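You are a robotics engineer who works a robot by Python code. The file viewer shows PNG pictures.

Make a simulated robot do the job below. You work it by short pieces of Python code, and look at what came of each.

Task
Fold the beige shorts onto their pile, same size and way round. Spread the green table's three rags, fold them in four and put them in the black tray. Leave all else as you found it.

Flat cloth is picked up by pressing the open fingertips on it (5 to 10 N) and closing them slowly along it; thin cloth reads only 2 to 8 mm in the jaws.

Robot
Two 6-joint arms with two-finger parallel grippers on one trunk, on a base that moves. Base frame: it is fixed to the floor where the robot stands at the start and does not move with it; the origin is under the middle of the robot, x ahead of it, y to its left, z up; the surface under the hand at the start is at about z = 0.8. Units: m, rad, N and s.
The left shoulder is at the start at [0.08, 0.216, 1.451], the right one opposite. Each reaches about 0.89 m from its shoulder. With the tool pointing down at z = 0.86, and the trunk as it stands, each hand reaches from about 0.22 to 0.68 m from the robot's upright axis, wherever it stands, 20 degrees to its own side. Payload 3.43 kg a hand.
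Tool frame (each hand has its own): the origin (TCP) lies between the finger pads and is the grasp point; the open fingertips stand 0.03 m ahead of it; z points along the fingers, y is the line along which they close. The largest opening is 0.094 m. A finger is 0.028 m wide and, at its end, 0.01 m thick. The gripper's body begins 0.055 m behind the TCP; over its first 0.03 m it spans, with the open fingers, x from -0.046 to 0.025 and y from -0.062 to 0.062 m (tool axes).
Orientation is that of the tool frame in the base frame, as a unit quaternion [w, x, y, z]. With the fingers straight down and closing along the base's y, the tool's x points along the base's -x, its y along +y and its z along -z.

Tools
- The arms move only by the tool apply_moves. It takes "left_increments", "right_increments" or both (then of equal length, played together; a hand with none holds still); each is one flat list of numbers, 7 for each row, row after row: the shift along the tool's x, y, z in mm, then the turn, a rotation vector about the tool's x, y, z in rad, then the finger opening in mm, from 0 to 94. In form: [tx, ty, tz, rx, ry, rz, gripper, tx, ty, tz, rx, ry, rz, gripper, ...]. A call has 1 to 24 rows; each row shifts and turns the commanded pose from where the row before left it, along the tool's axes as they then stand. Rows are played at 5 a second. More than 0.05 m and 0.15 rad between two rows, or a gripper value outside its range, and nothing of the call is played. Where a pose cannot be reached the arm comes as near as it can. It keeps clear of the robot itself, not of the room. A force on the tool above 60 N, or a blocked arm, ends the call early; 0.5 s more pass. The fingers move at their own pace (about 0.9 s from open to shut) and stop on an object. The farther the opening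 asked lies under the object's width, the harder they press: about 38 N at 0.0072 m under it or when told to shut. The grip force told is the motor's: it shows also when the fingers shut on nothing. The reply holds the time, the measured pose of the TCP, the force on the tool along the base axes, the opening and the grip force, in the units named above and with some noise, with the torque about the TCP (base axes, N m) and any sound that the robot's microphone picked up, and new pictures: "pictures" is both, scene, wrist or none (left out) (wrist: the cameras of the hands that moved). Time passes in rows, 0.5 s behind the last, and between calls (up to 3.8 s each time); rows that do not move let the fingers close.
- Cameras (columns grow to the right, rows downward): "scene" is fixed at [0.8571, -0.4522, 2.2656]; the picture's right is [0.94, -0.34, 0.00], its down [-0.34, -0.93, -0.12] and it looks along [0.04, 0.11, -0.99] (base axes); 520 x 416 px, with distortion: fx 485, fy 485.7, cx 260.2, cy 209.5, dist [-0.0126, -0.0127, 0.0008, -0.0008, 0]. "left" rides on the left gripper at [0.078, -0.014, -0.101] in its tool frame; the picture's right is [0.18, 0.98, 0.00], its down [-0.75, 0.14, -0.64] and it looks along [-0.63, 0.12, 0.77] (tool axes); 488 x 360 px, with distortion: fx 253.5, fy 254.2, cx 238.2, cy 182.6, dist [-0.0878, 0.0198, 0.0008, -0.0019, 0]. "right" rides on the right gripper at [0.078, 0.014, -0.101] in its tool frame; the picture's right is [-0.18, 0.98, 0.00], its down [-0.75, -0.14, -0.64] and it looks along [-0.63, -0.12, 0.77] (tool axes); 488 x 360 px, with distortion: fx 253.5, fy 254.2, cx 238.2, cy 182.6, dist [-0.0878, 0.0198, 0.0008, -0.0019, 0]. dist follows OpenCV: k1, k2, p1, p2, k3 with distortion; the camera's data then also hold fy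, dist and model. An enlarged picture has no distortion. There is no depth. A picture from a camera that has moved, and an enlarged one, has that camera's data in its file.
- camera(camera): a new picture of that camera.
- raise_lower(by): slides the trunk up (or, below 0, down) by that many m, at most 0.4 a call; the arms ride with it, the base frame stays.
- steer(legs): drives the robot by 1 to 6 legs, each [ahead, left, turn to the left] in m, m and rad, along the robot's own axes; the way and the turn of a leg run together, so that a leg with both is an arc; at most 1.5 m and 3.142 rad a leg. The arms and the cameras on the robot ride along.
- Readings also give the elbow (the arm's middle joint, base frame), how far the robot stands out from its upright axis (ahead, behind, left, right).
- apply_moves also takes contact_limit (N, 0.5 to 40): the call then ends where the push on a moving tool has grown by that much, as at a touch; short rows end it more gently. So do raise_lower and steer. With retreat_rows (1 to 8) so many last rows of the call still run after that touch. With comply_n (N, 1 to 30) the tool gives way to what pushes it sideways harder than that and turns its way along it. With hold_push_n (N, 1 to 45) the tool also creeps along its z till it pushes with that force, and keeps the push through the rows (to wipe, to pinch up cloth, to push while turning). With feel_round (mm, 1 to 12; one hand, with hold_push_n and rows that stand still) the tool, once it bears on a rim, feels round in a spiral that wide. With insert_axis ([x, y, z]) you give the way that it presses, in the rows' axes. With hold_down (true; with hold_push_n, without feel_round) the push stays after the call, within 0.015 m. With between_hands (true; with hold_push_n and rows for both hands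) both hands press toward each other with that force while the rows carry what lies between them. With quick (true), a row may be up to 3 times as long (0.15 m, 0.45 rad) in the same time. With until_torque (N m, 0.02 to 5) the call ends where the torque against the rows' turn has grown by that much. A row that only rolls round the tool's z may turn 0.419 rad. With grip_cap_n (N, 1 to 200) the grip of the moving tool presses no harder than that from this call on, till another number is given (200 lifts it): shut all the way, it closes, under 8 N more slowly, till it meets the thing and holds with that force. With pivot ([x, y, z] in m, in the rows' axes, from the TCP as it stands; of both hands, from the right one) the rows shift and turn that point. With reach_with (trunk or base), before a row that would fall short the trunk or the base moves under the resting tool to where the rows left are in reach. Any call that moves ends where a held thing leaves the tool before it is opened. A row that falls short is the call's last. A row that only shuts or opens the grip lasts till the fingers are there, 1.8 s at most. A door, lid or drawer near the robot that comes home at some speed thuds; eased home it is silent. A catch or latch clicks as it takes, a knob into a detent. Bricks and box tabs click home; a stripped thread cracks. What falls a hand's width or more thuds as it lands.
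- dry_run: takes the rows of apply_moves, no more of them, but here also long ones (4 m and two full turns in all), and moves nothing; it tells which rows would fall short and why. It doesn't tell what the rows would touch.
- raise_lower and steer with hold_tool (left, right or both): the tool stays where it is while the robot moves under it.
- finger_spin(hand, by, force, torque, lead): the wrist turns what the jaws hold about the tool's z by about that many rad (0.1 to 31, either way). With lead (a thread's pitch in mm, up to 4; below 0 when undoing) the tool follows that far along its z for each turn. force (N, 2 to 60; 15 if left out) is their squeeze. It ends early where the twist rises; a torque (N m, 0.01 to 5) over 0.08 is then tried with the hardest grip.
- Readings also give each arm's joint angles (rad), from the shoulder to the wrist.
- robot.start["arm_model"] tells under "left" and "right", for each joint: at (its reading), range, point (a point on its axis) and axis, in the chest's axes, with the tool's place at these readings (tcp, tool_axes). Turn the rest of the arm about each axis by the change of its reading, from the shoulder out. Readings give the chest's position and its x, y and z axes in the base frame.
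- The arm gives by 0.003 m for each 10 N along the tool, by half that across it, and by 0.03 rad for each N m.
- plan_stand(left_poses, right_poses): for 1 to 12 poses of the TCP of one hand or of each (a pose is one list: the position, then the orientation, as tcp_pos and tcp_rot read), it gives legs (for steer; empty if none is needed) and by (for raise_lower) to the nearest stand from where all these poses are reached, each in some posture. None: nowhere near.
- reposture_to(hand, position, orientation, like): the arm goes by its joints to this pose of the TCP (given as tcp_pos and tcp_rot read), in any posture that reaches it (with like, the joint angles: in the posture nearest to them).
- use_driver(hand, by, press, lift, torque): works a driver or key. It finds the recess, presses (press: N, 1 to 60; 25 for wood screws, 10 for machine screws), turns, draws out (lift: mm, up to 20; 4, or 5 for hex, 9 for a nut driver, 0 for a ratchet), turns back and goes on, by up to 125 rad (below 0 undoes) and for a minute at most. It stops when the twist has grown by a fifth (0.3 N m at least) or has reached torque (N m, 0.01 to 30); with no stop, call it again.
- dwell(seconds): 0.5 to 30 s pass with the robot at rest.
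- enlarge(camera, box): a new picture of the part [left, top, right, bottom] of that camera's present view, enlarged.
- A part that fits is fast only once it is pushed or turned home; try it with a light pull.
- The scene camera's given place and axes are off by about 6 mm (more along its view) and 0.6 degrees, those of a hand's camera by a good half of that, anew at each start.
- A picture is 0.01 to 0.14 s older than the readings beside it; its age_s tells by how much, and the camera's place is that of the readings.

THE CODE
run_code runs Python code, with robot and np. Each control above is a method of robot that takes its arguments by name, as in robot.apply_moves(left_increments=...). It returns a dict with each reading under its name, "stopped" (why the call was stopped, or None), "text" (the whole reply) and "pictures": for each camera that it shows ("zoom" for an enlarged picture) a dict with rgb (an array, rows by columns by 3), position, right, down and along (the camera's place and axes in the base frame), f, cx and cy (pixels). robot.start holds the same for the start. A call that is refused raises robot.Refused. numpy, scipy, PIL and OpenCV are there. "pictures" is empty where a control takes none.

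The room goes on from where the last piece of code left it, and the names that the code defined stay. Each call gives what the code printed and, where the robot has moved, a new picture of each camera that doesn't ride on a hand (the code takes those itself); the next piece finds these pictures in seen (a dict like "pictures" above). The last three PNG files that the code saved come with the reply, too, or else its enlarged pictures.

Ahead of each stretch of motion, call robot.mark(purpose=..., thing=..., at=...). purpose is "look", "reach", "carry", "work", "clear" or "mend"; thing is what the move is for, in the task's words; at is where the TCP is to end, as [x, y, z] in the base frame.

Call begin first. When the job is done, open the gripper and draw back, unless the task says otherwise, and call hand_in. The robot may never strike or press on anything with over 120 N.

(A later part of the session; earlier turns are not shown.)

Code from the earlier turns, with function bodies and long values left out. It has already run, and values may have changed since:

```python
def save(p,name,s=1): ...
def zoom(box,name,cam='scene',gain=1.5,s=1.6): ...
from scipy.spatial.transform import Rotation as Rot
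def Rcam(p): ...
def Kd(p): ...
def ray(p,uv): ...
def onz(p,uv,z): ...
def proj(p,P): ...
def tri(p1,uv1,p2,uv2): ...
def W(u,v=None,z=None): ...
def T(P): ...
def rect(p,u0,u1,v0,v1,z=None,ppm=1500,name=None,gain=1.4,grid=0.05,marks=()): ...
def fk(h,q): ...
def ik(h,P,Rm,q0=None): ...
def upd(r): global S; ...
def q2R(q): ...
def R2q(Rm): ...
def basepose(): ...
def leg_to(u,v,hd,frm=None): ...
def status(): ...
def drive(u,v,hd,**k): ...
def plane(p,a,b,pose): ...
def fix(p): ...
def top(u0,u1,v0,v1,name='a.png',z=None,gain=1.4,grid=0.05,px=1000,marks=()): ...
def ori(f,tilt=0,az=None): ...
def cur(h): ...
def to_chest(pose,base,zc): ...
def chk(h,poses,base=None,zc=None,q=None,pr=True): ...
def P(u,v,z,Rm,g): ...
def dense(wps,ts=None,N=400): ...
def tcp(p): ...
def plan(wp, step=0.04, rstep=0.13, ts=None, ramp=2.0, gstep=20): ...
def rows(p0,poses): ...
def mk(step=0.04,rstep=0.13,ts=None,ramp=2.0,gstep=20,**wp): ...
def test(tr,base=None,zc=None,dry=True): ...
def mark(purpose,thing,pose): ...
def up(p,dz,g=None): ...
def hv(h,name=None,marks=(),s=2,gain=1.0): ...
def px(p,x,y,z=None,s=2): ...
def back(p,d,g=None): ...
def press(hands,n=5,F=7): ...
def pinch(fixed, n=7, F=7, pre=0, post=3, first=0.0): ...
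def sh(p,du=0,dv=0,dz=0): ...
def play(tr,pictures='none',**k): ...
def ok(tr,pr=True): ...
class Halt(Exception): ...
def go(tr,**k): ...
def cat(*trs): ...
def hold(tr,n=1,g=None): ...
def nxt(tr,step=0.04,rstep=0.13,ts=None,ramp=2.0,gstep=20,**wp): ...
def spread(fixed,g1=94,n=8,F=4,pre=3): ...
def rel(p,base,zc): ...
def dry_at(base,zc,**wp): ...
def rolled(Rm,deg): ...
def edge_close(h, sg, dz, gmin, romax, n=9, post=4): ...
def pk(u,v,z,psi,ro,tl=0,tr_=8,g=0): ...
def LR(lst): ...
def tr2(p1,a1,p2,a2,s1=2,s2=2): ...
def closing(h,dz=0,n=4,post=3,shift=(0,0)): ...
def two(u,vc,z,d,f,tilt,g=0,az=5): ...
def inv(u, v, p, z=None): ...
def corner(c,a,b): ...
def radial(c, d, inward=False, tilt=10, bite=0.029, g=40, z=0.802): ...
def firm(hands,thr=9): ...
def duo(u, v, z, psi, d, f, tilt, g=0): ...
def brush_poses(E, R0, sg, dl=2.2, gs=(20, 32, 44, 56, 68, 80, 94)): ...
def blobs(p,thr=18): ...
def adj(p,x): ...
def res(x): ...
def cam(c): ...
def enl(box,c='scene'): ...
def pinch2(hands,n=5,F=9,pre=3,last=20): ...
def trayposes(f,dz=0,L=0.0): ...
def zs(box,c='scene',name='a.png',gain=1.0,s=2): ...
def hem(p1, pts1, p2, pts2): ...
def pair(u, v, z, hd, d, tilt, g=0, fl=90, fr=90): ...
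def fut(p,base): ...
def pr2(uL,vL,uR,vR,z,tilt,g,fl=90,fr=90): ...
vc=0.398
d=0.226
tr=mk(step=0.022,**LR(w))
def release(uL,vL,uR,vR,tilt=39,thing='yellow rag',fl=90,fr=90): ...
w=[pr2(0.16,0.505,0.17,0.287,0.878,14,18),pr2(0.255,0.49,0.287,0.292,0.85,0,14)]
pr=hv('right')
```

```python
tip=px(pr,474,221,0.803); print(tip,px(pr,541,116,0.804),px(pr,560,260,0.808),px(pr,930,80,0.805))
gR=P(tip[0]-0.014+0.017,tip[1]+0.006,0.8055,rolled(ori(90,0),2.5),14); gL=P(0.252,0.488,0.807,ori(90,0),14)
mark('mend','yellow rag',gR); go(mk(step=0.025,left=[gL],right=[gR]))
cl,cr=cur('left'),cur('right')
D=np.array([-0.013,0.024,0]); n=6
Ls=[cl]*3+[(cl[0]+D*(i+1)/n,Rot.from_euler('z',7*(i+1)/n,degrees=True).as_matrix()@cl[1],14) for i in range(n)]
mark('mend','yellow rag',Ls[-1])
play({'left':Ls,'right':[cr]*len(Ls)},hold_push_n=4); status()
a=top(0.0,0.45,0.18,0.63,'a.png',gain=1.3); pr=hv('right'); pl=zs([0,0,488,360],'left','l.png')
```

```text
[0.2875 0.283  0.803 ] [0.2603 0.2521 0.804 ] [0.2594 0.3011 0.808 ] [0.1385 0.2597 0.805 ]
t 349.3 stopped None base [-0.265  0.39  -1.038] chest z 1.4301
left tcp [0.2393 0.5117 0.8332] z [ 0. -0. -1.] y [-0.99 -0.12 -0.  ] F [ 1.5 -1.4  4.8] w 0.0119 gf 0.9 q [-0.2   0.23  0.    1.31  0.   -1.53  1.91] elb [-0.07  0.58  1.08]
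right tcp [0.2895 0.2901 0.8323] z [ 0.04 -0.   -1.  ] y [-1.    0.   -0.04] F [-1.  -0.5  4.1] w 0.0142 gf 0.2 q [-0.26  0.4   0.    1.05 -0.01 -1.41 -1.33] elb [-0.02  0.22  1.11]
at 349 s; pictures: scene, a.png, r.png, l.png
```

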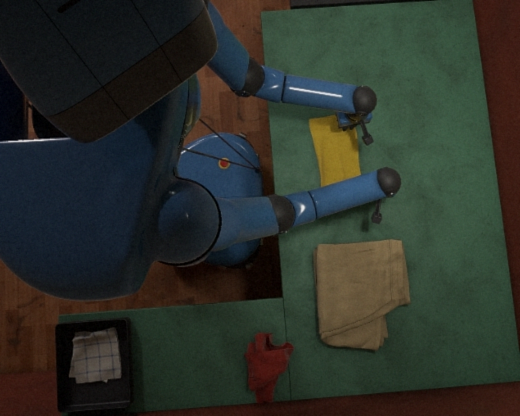

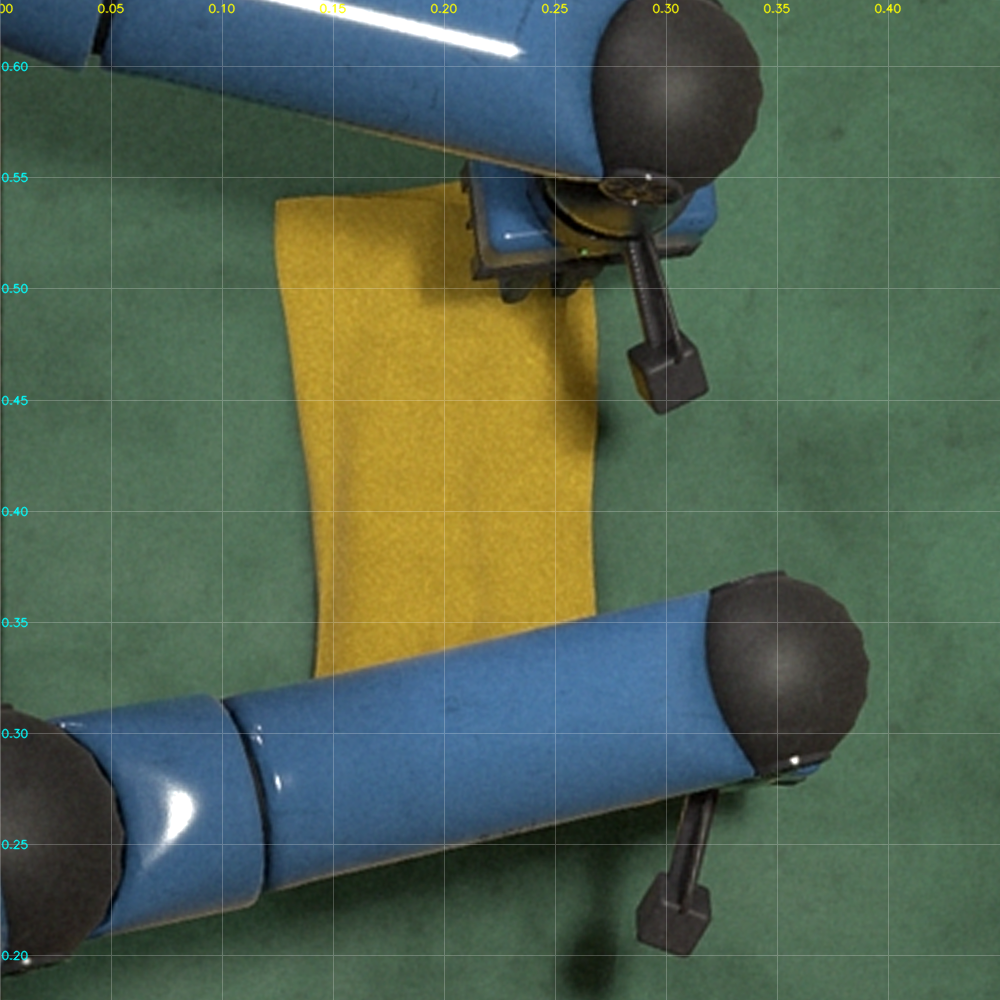

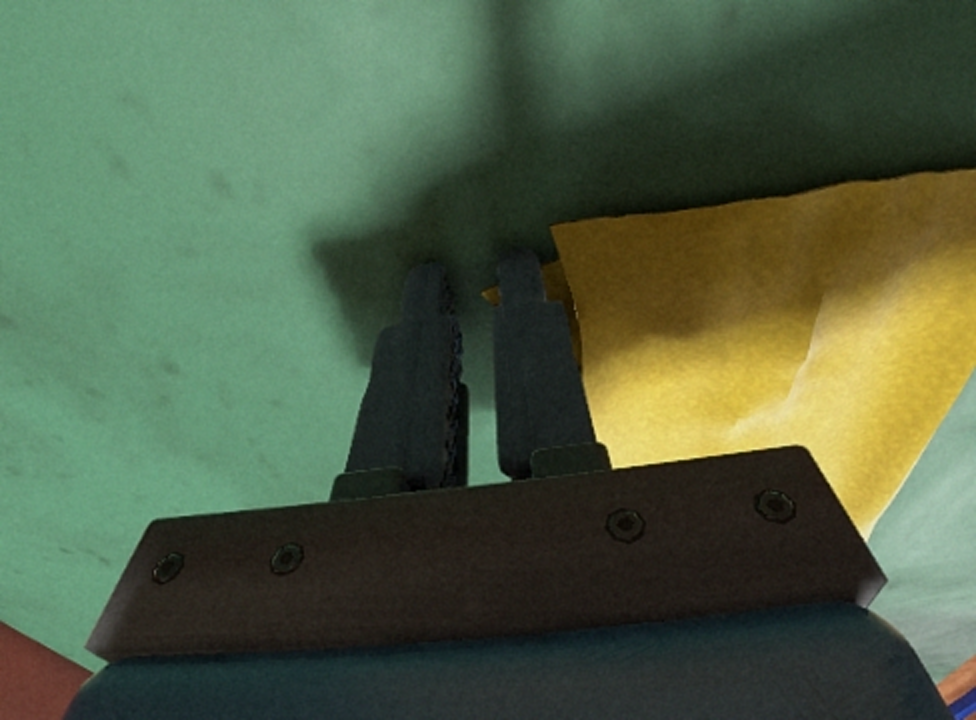

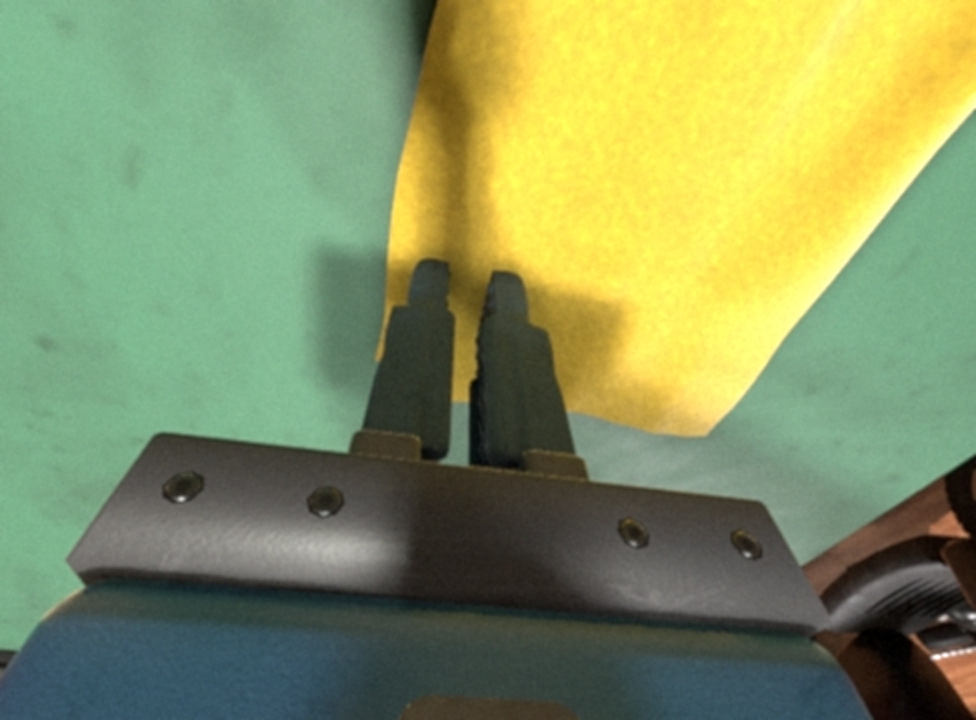

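```python
print('R top',px(pr,551,226,0.804),'R bottom',px(pr,482,292,0.803),px(pr,960,172,0.804))
for q in [(377,360),(460,402),(570,411),(707,435)]: print(q,px(pl,*q,z=0.804))
zs([150,140,380,250],'left','l.png');
```

```text
R top [0.2675 0.2656 0.804 ] R bottom [0.2884 0.2826 0.803 ] [0.168  0.2656 0.804 ]
(377, 360) [0.263  0.5377 0.804 ]
(460, 402) [0.2304 0.5482 0.804 ]
(570, 411) [0.1896 0.5403 0.804 ]
(707, 435) [0.1329 0.5363 0.804 ]
at 349 s; pictures: l.png
```

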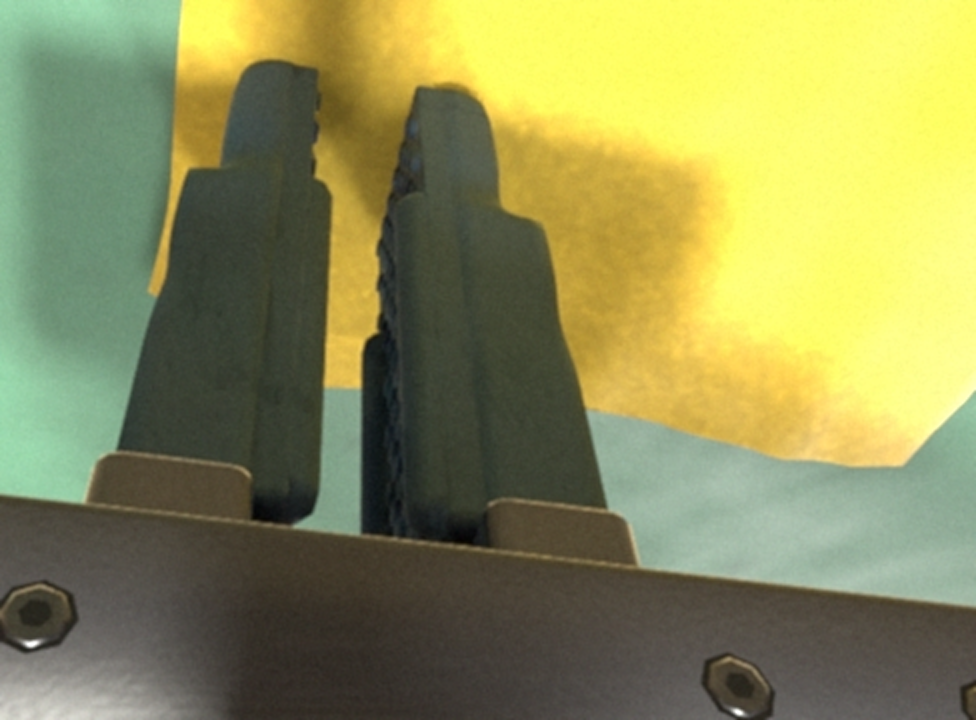

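```python
cl,cr=cur('left'),cur('right')
Lw=[up(cl,0.03,16),P(0.19,0.57,0.90,ori(55,8,0),26),P(0.12,0.63,0.96,ori(-10,18,-10),36)]
Rw=[up(cr,0.028,18),P(0.25,0.335,0.87,ori(50,0),36),P(0.204,0.404,0.852,ori(3,0),54)]
tr=mk(step=0.035,rstep=0.14,ts=[0,0.15,0.55,1],left=Lw,right=Rw); test(tr)
mark('reach','yellow rag',Rw[-1]); go(tr); status()
a=top(0.0,0.45,0.18,0.63,'a.png',gain=1.3); pr=hv('right',marks=[(0.204,0.404,0.804)]); pl=zs([0,0,488,360],'left','l.png')
```

```text
left 16 rows; ik err 0.0000 margin 0.24 dq 0.17 elbow z 1.07 bad [] q [ 0.18 -0.29  2.33  0.1  -1.74 -0.3 ]
right 16 rows; ik err 0.0000 margin 0.29 dq 0.15 elbow z 1.09 bad [] q [-0.55  0.28  1.39  0.   -1.67  0.48]
every row is in reach
t 352.9 stopped None base [-0.265  0.39  -1.038] chest z 1.43
left tcp [0.1106 0.6311 0.9875] z [ 0.31 -0.05 -0.95] y [ 0.17  0.99 -0.  ] F [-0.3  0.  -0.9] w 0.0357 gf 0.1 q [ 0.17 -0.28  0.    2.32  0.1  -1.74 -0.29] elb [-0.25  0.6   1.07]
right tcp [0.2035 0.403  0.8799] z [ 0.01  0.   -1.  ] y [-0.05  1.    0.  ] F [ 1.  -1.2 -0.1] w 0.0531 gf 0.0 q [-0.54  0.28  0.    1.38  0.   -1.66  0.48] elb [-0.07  0.24  1.09]
at 353 s; pictures: scene, a.png, r.png, l.png
```

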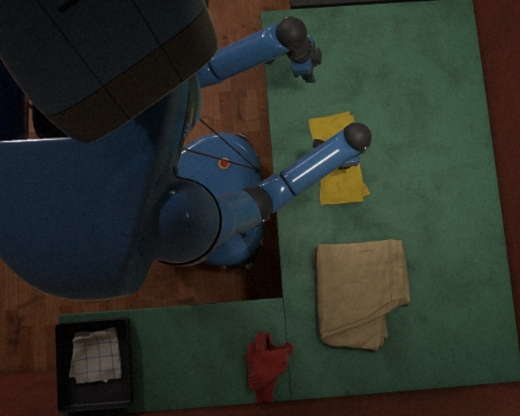

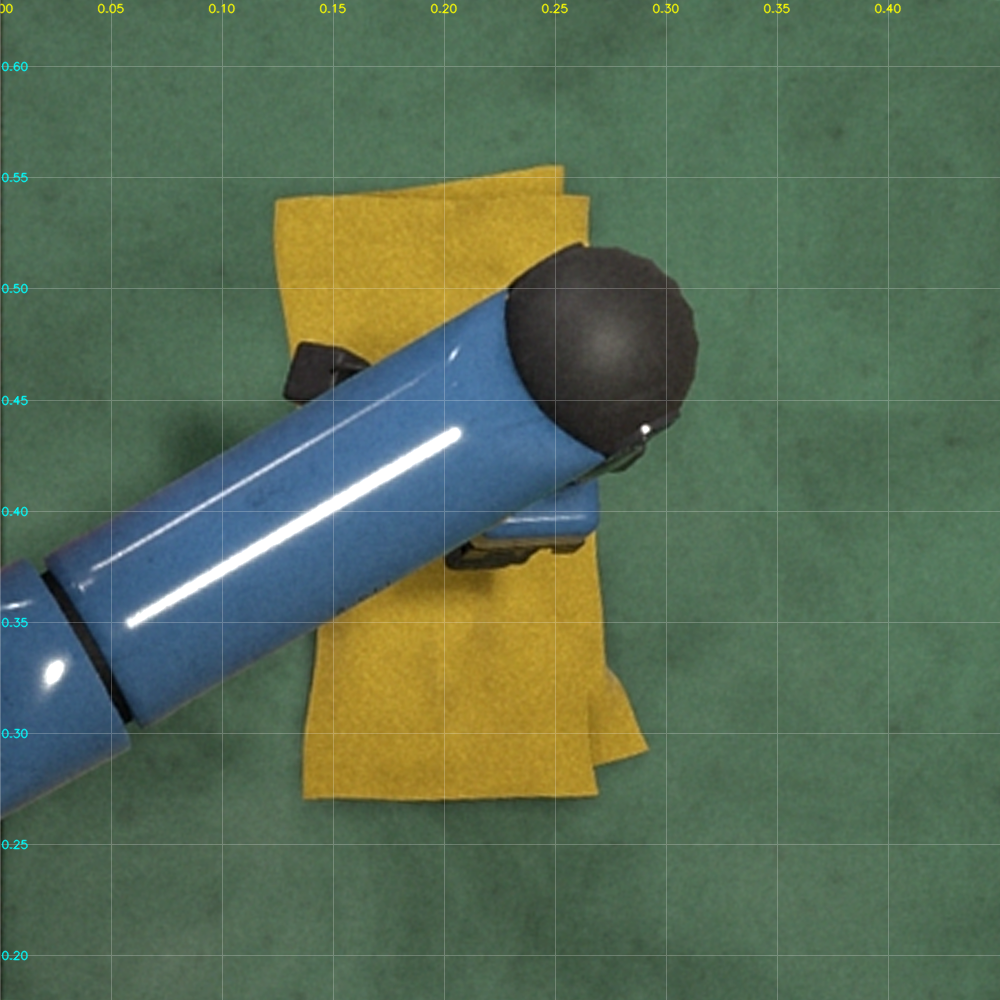

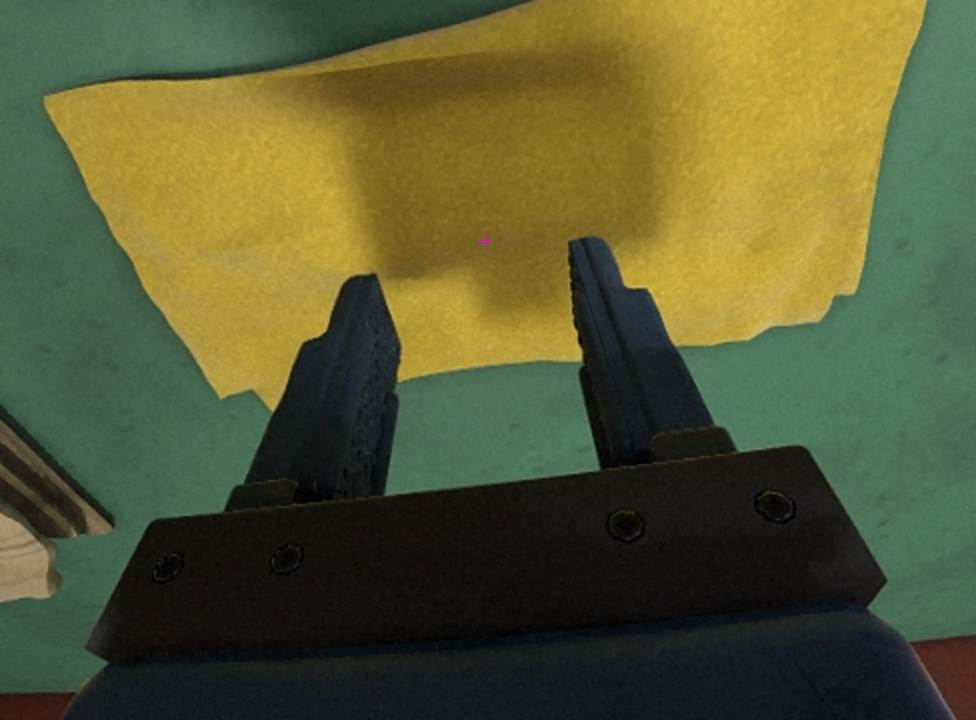

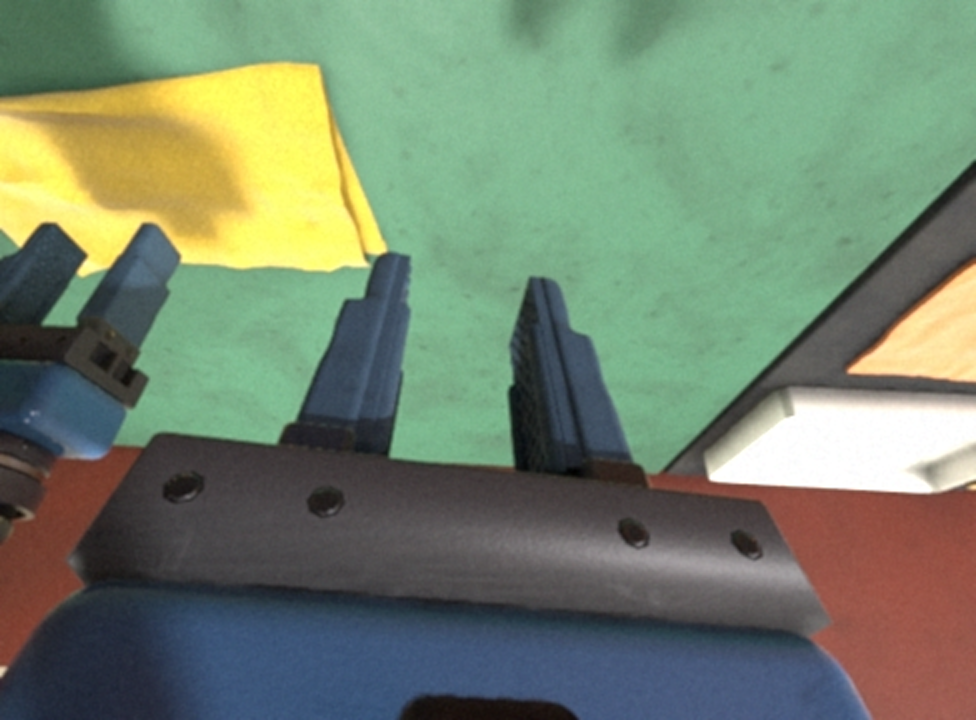

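```python
c4=[px(pr,*q,z=0.804) for q in [(45,96),(221,398),(828,318),(857,293),(490,366)]]; print(c4)
vm=(c4[1][1]+c4[2][1])/2+0.003; print(vm)
g0=P(0.204,vm,0.807,ori(3,0),54)
mark('reach','yellow rag',g0); go(mk(step=0.025,right=[g0]))
mark('work','yellow rag',up(g0,-0.004))
pinch2(['right'],n=5,F=9,pre=3,last=20); firm(['right'])
top(0.0,0.45,0.18,0.63,'a.png',gain=1.3); pr=hv('right'); pl=zs([0,10,220,170],'left','l.png')
```

```text
[array([0.1329, 0.2742, 0.804 ]), array([0.2643, 0.2725, 0.804 ]), array([0.256 , 0.5429, 0.804 ]), array([0.2447, 0.5517, 0.804 ]), array([0.2624, 0.399 , 0.804 ])]
0.41070000000000007
  >> None {'right': (0.0023, 37.7, [0.2055, 0.4122, 0.803], [1.8, -0.6, 11.1])} 357.4
at 357 s; pictures: scene, a.png, r.png, l.png
```

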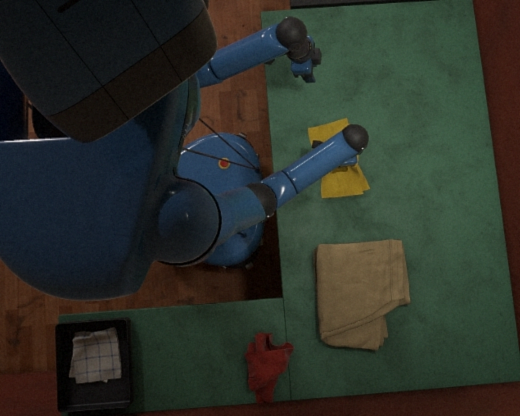

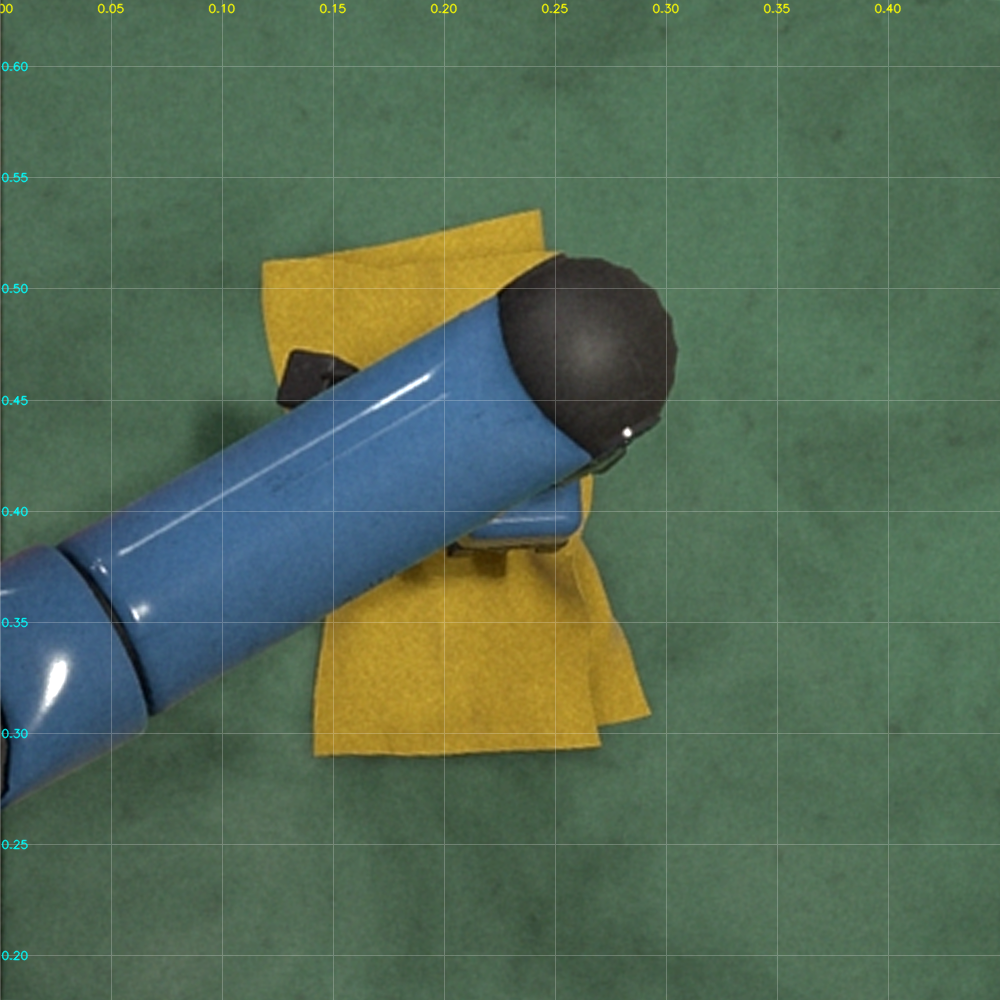

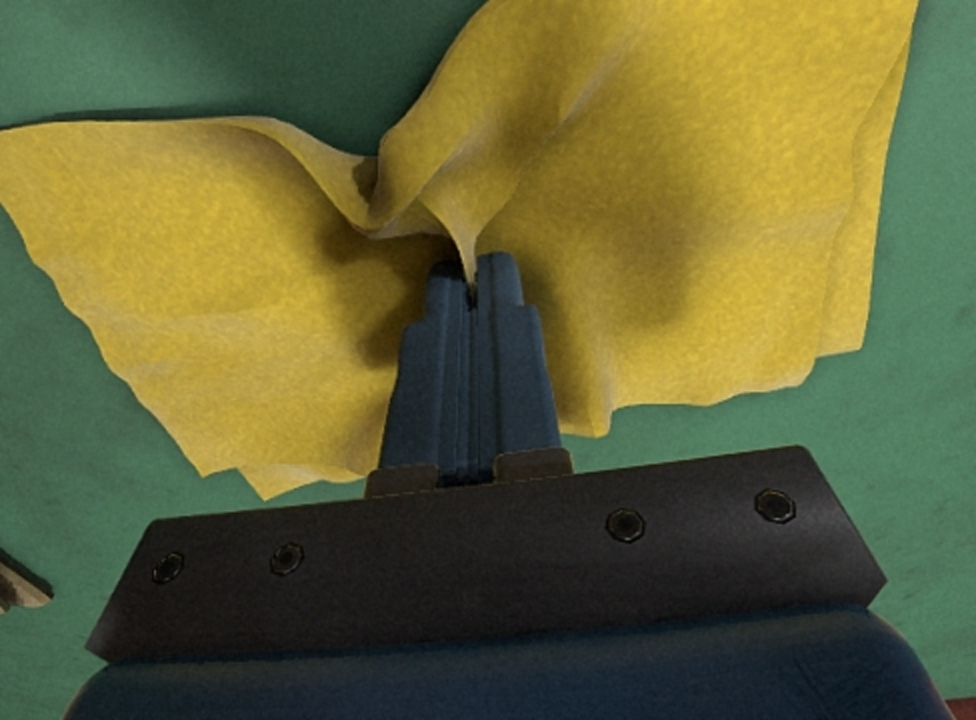

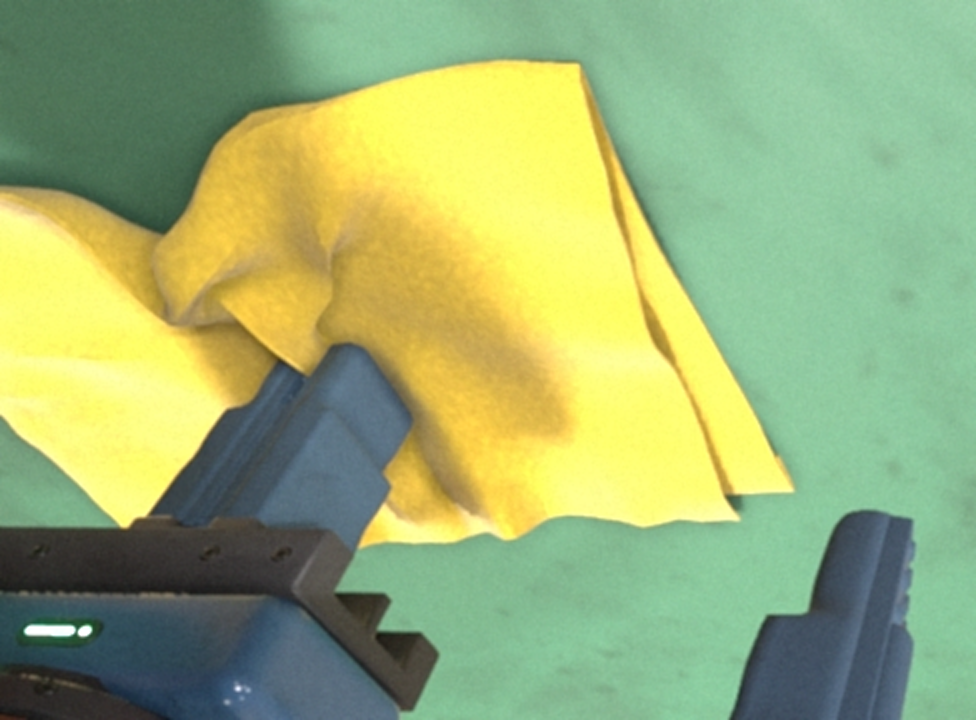

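```python
p1=P(0.205,0.412,0.885,ori(3,0),0)
mark('work','yellow rag',p1); go(mk(step=0.02,right=[p1])); status()
top(0.0,0.45,0.18,0.63,'a.png',gain=1.3); pr=hv('right'); pl=zs([0,10,240,190],'left','l.png')
```

```text
t 359.0 stopped None base [-0.265  0.39  -1.038] chest z 1.43
left tcp [0.1109 0.6312 0.987 ] z [ 0.31 -0.05 -0.95] y [ 0.17  0.99 -0.  ] F [-0.7  1.  -0.7] w 0.0357 gf 0.1 q [ 0.17 -0.28  0.    2.32  0.1  -1.74 -0.29] elb [-0.25  0.6   1.07]
right tcp [0.2027 0.4105 0.9098] z [ 0.  0. -1.] y [-0.06  1.    0.  ] F [ 0.   2.8 -1.4] w 0.0023 gf 37.8 q [-0.56  0.29  0.    1.46 -0.   -1.75  0.48] elb [-0.07  0.25  1.09]
at 359 s; pictures: scene, a.png, r.png, l.png
```

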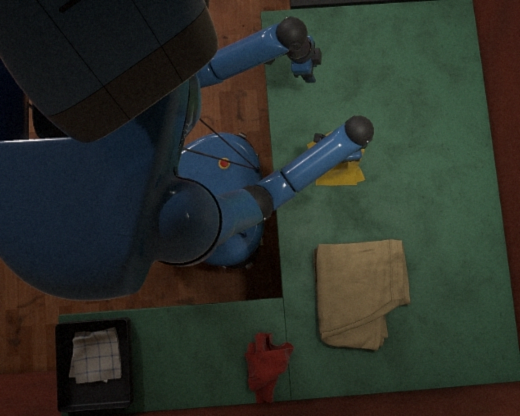

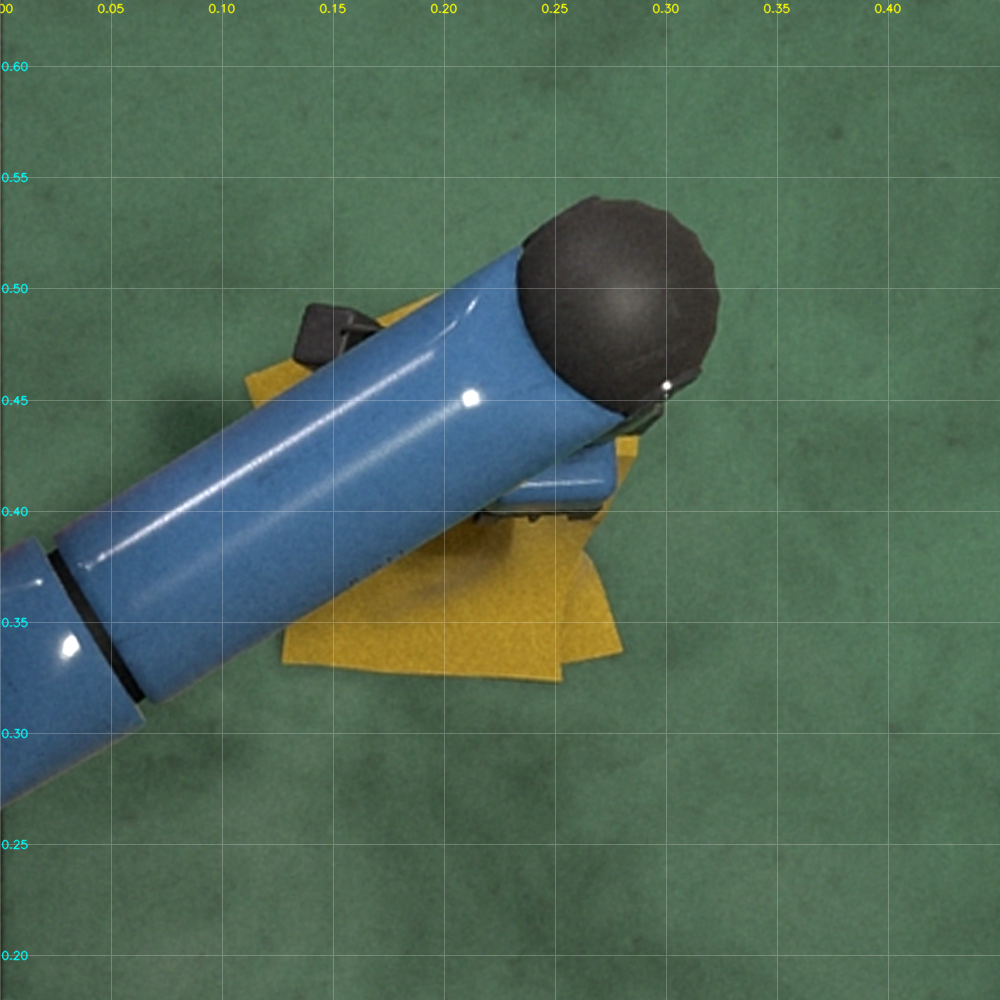

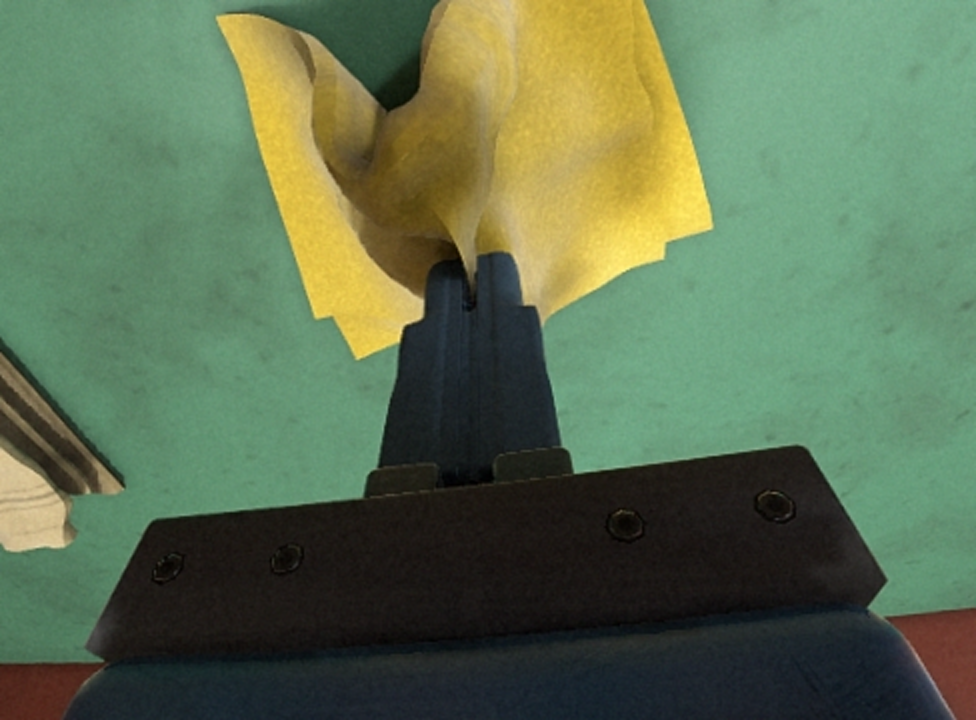

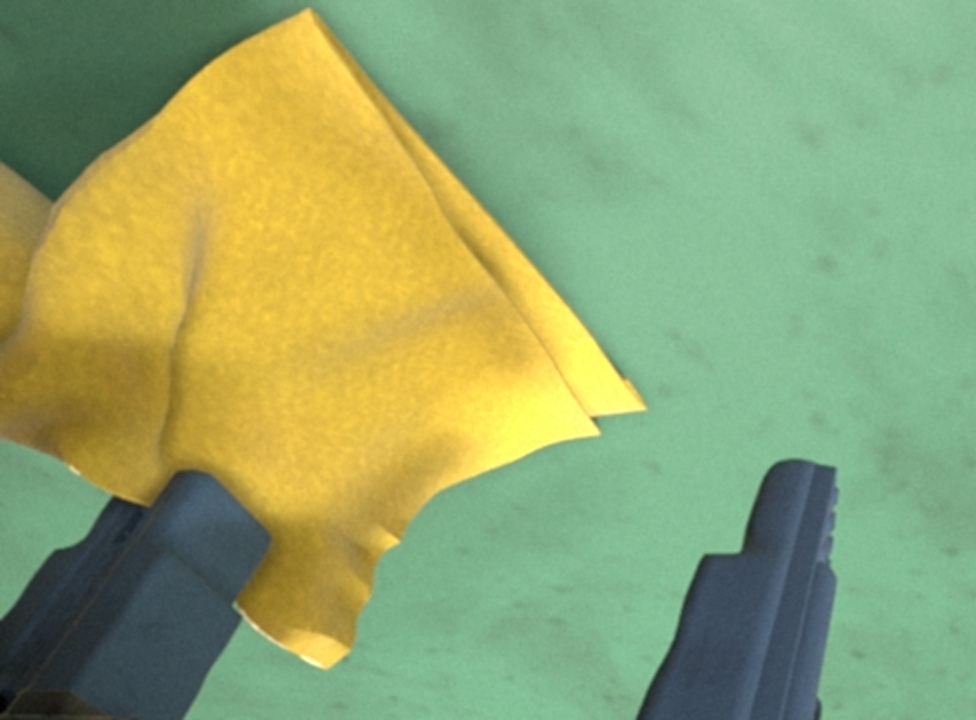

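```python
p1=P(0.207,0.410,0.93,ori(6,2,0),0)
mark('work','yellow rag',p1); go(mk(step=0.02,right=[p1])); status()
top(0.0,0.45,0.18,0.63,'a.png',gain=1.3); pr=hv('right'); pl=zs([0,30,240,240],'left','l.png')
```

```text
t 360.1 stopped None base [-0.265  0.39  -1.038] chest z 1.43
left tcp [0.1109 0.6311 0.987 ] z [ 0.31 -0.05 -0.95] y [ 0.17  0.99 -0.  ] F [-0.7  1.  -0.7] w 0.0357 gf 0.1 q [ 0.17 -0.28  0.    2.32  0.1  -1.74 -0.29] elb [-0.25  0.6   1.07]
right tcp [0.2063 0.4106 0.9603] z [ 0.03 -0.   -1.  ] y [-0.1   0.99 -0.01] F [ 1.5  0.2 -0.2] w 0.0023 gf 37.7 q [-0.56  0.31  0.    1.6  -0.02 -1.88  0.43] elb [-0.07  0.25  1.1 ]
at 361 s; pictures: scene, a.png, r.png, l.png
```

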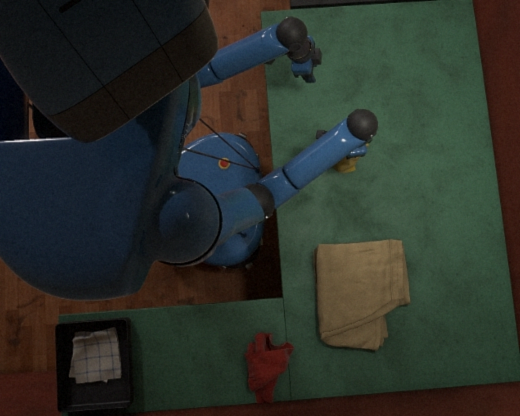

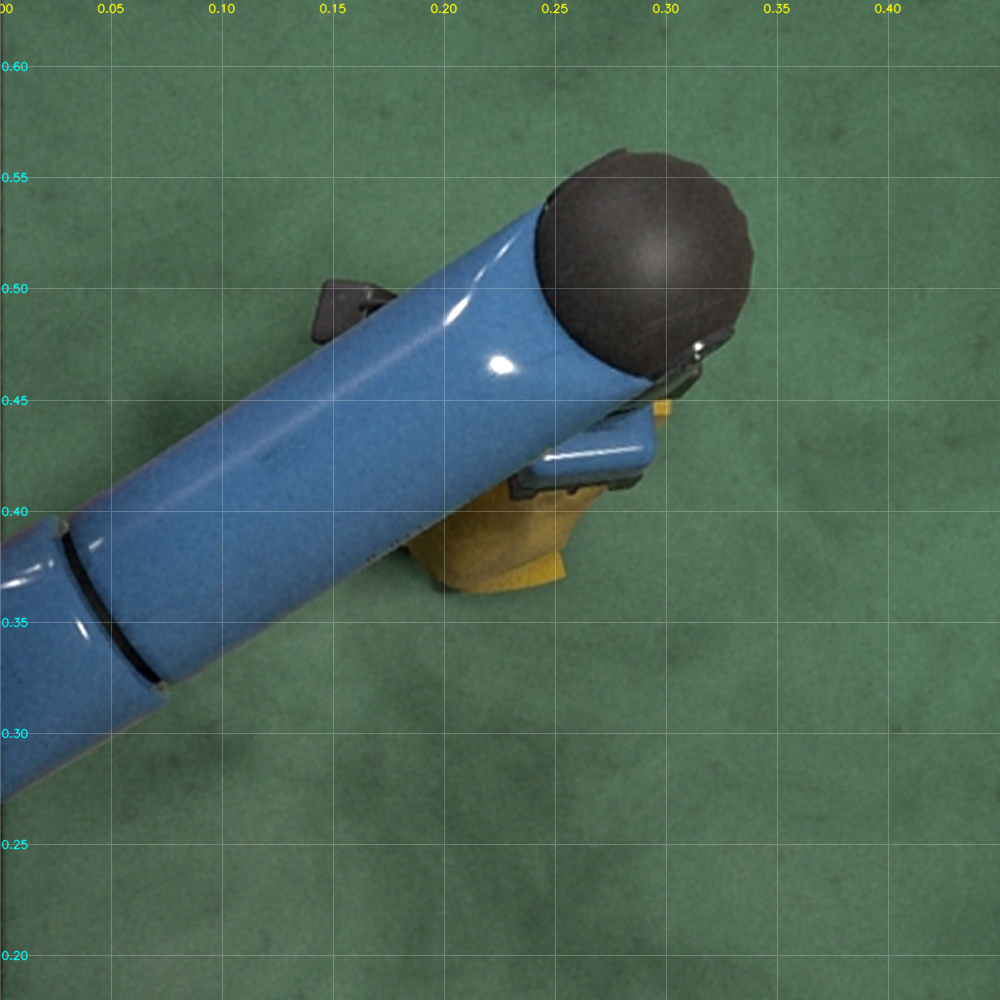

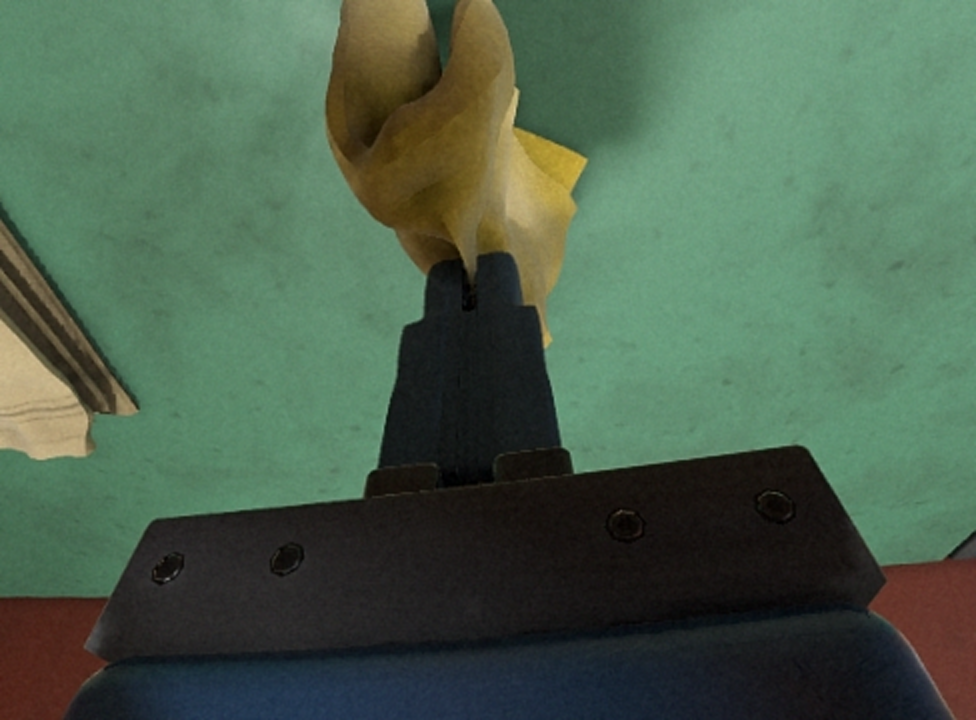

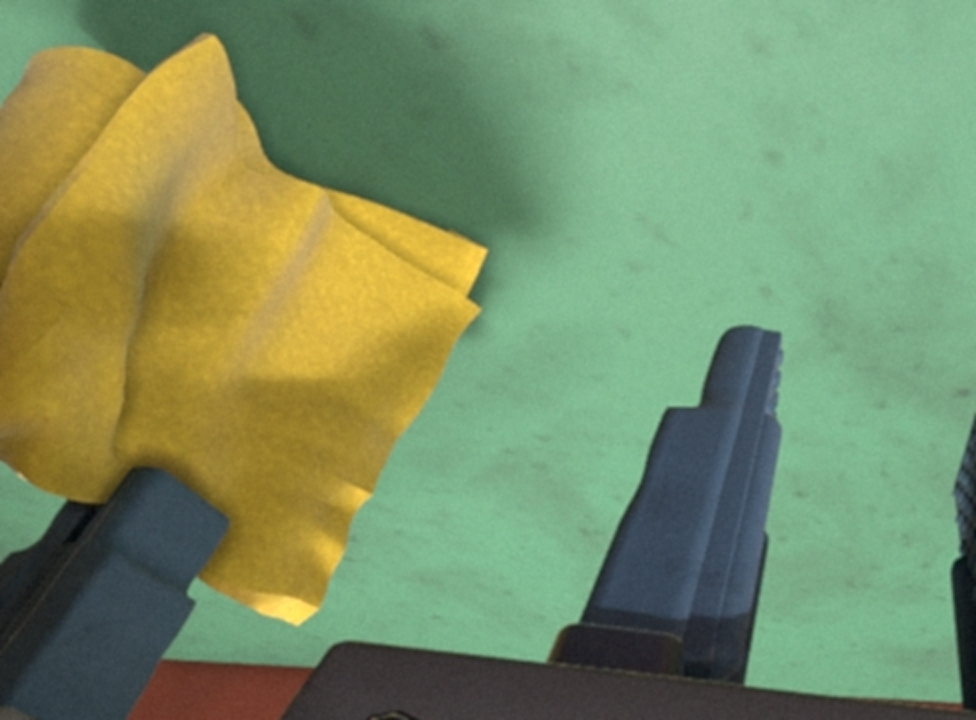

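```python
print('bottom corner',tr2(pr,(587,159),pl,(488,249)))
print('top corner',tr2(pr,(575,207),pl,(481,308)))
print('ridge end',tr2(pr,(548,347),pl,(315,610)))
print('kink',tr2(pr,(517,90),pl,(322,188)))
print('fold edge knee',tr2(pr,(357,160),pl,(0,440)))
a=zs([310,120,380,185],gain=2.0); zs([140,0,320,185],'right','r.png',1.5);
```

```text
bottom corner (array([0.2131, 0.4628, 0.7962]), np.float64(0.0013))
top corner (array([0.2327, 0.4558, 0.8087]), np.float64(0.0014))
ridge end (array([0.233 , 0.4361, 0.9351]), np.float64(0.028))
kink (array([0.1742, 0.428 , 0.8162]), np.float64(0.0009))
fold edge knee (array([0.1678, 0.3873, 0.9289]), np.float64(0.0154))
at 361 s; pictures: a.png, r.png
```

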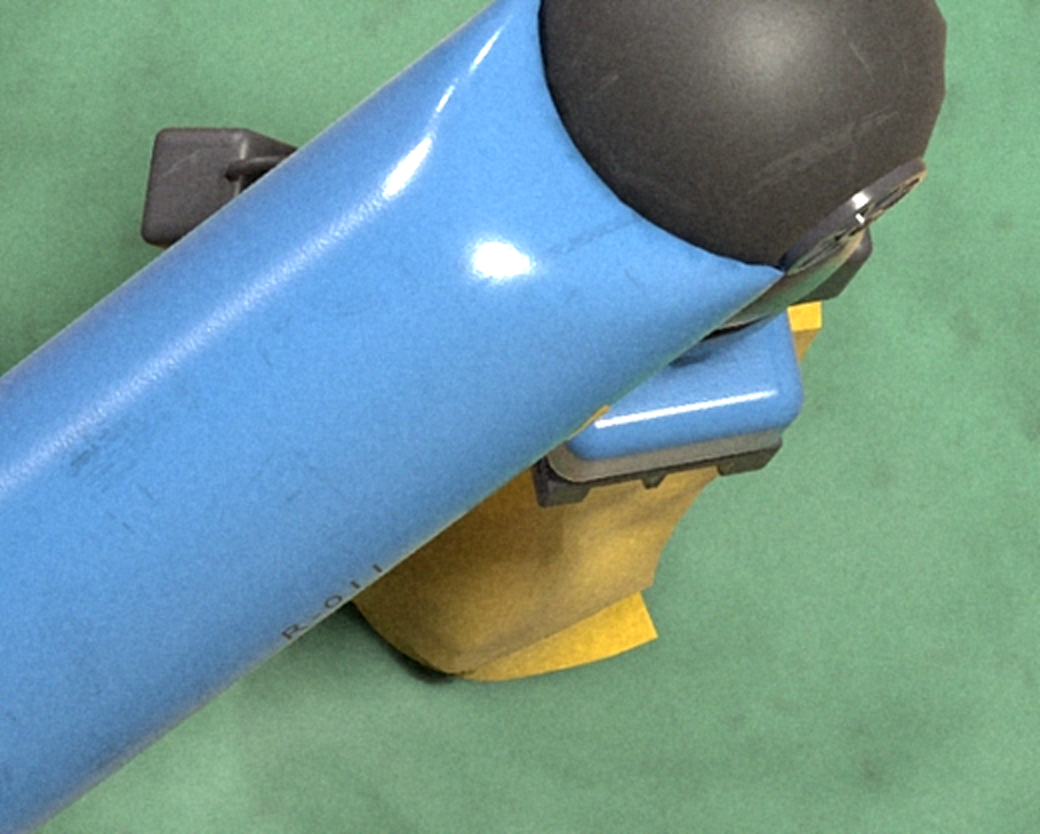

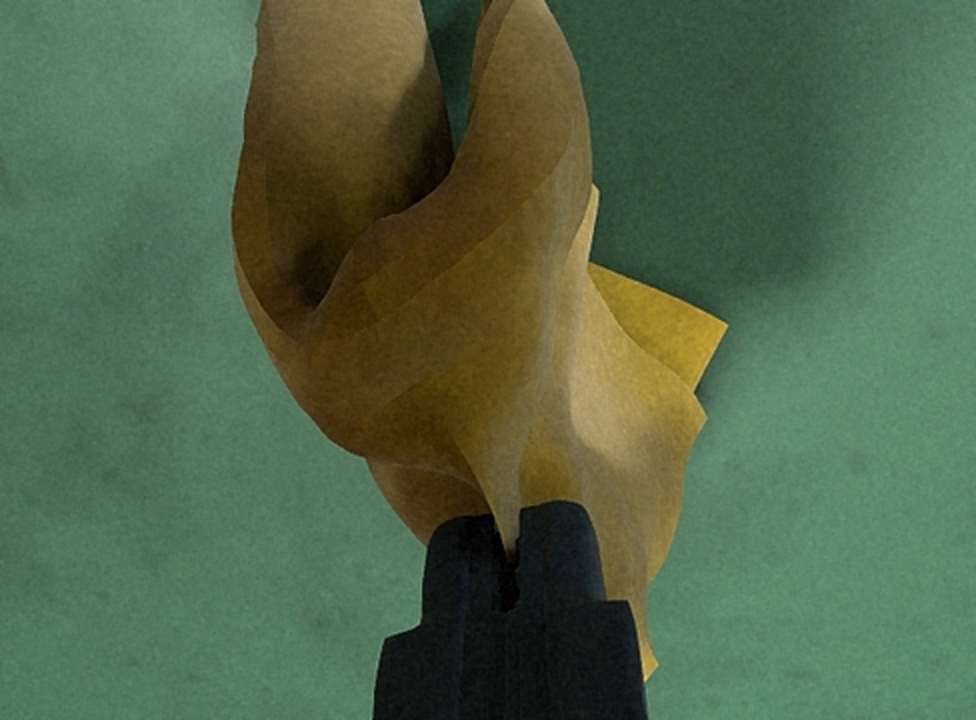

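```python
w=[P(0.21,0.408,0.962,ori(14,5,0),0),P(0.222,0.385,0.972,ori(55,10,0),0),P(0.232,0.36,0.975,ori(90,14,0),0)]
tr=mk(step=0.02,rstep=0.11,right=w); mark('carry','yellow rag',w[-1]); go(tr); status()
a=zs([310,130,400,215],gain=1.8); pr=hv('right',gain=1.3); pl=zs([0,30,200,240],'left','l.png')
```

```text
t 364.6 stopped None base [-0.265  0.39  -1.038] chest z 1.43
left tcp [0.1108 0.6311 0.987 ] z [ 0.31 -0.05 -0.95] y [ 0.17  0.99 -0.  ] F [-0.7  1.  -0.8] w 0.0357 gf 0.0 q [ 0.17 -0.28  0.    2.32  0.1  -1.74 -0.29] elb [-0.25  0.6   1.07]
right tcp [0.2239 0.3595 1.0034] z [ 0.24  0.   -0.97] y [-0.97  0.   -0.24] F [-1.2  1.4 -1.1] w 0.0023 gf 38.2 q [-0.48  0.21  0.    1.86 -0.12 -1.84 -1.14] elb [-0.09  0.23  1.08]
at 366 s; pictures: scene, a.png, r.png, l.png
```

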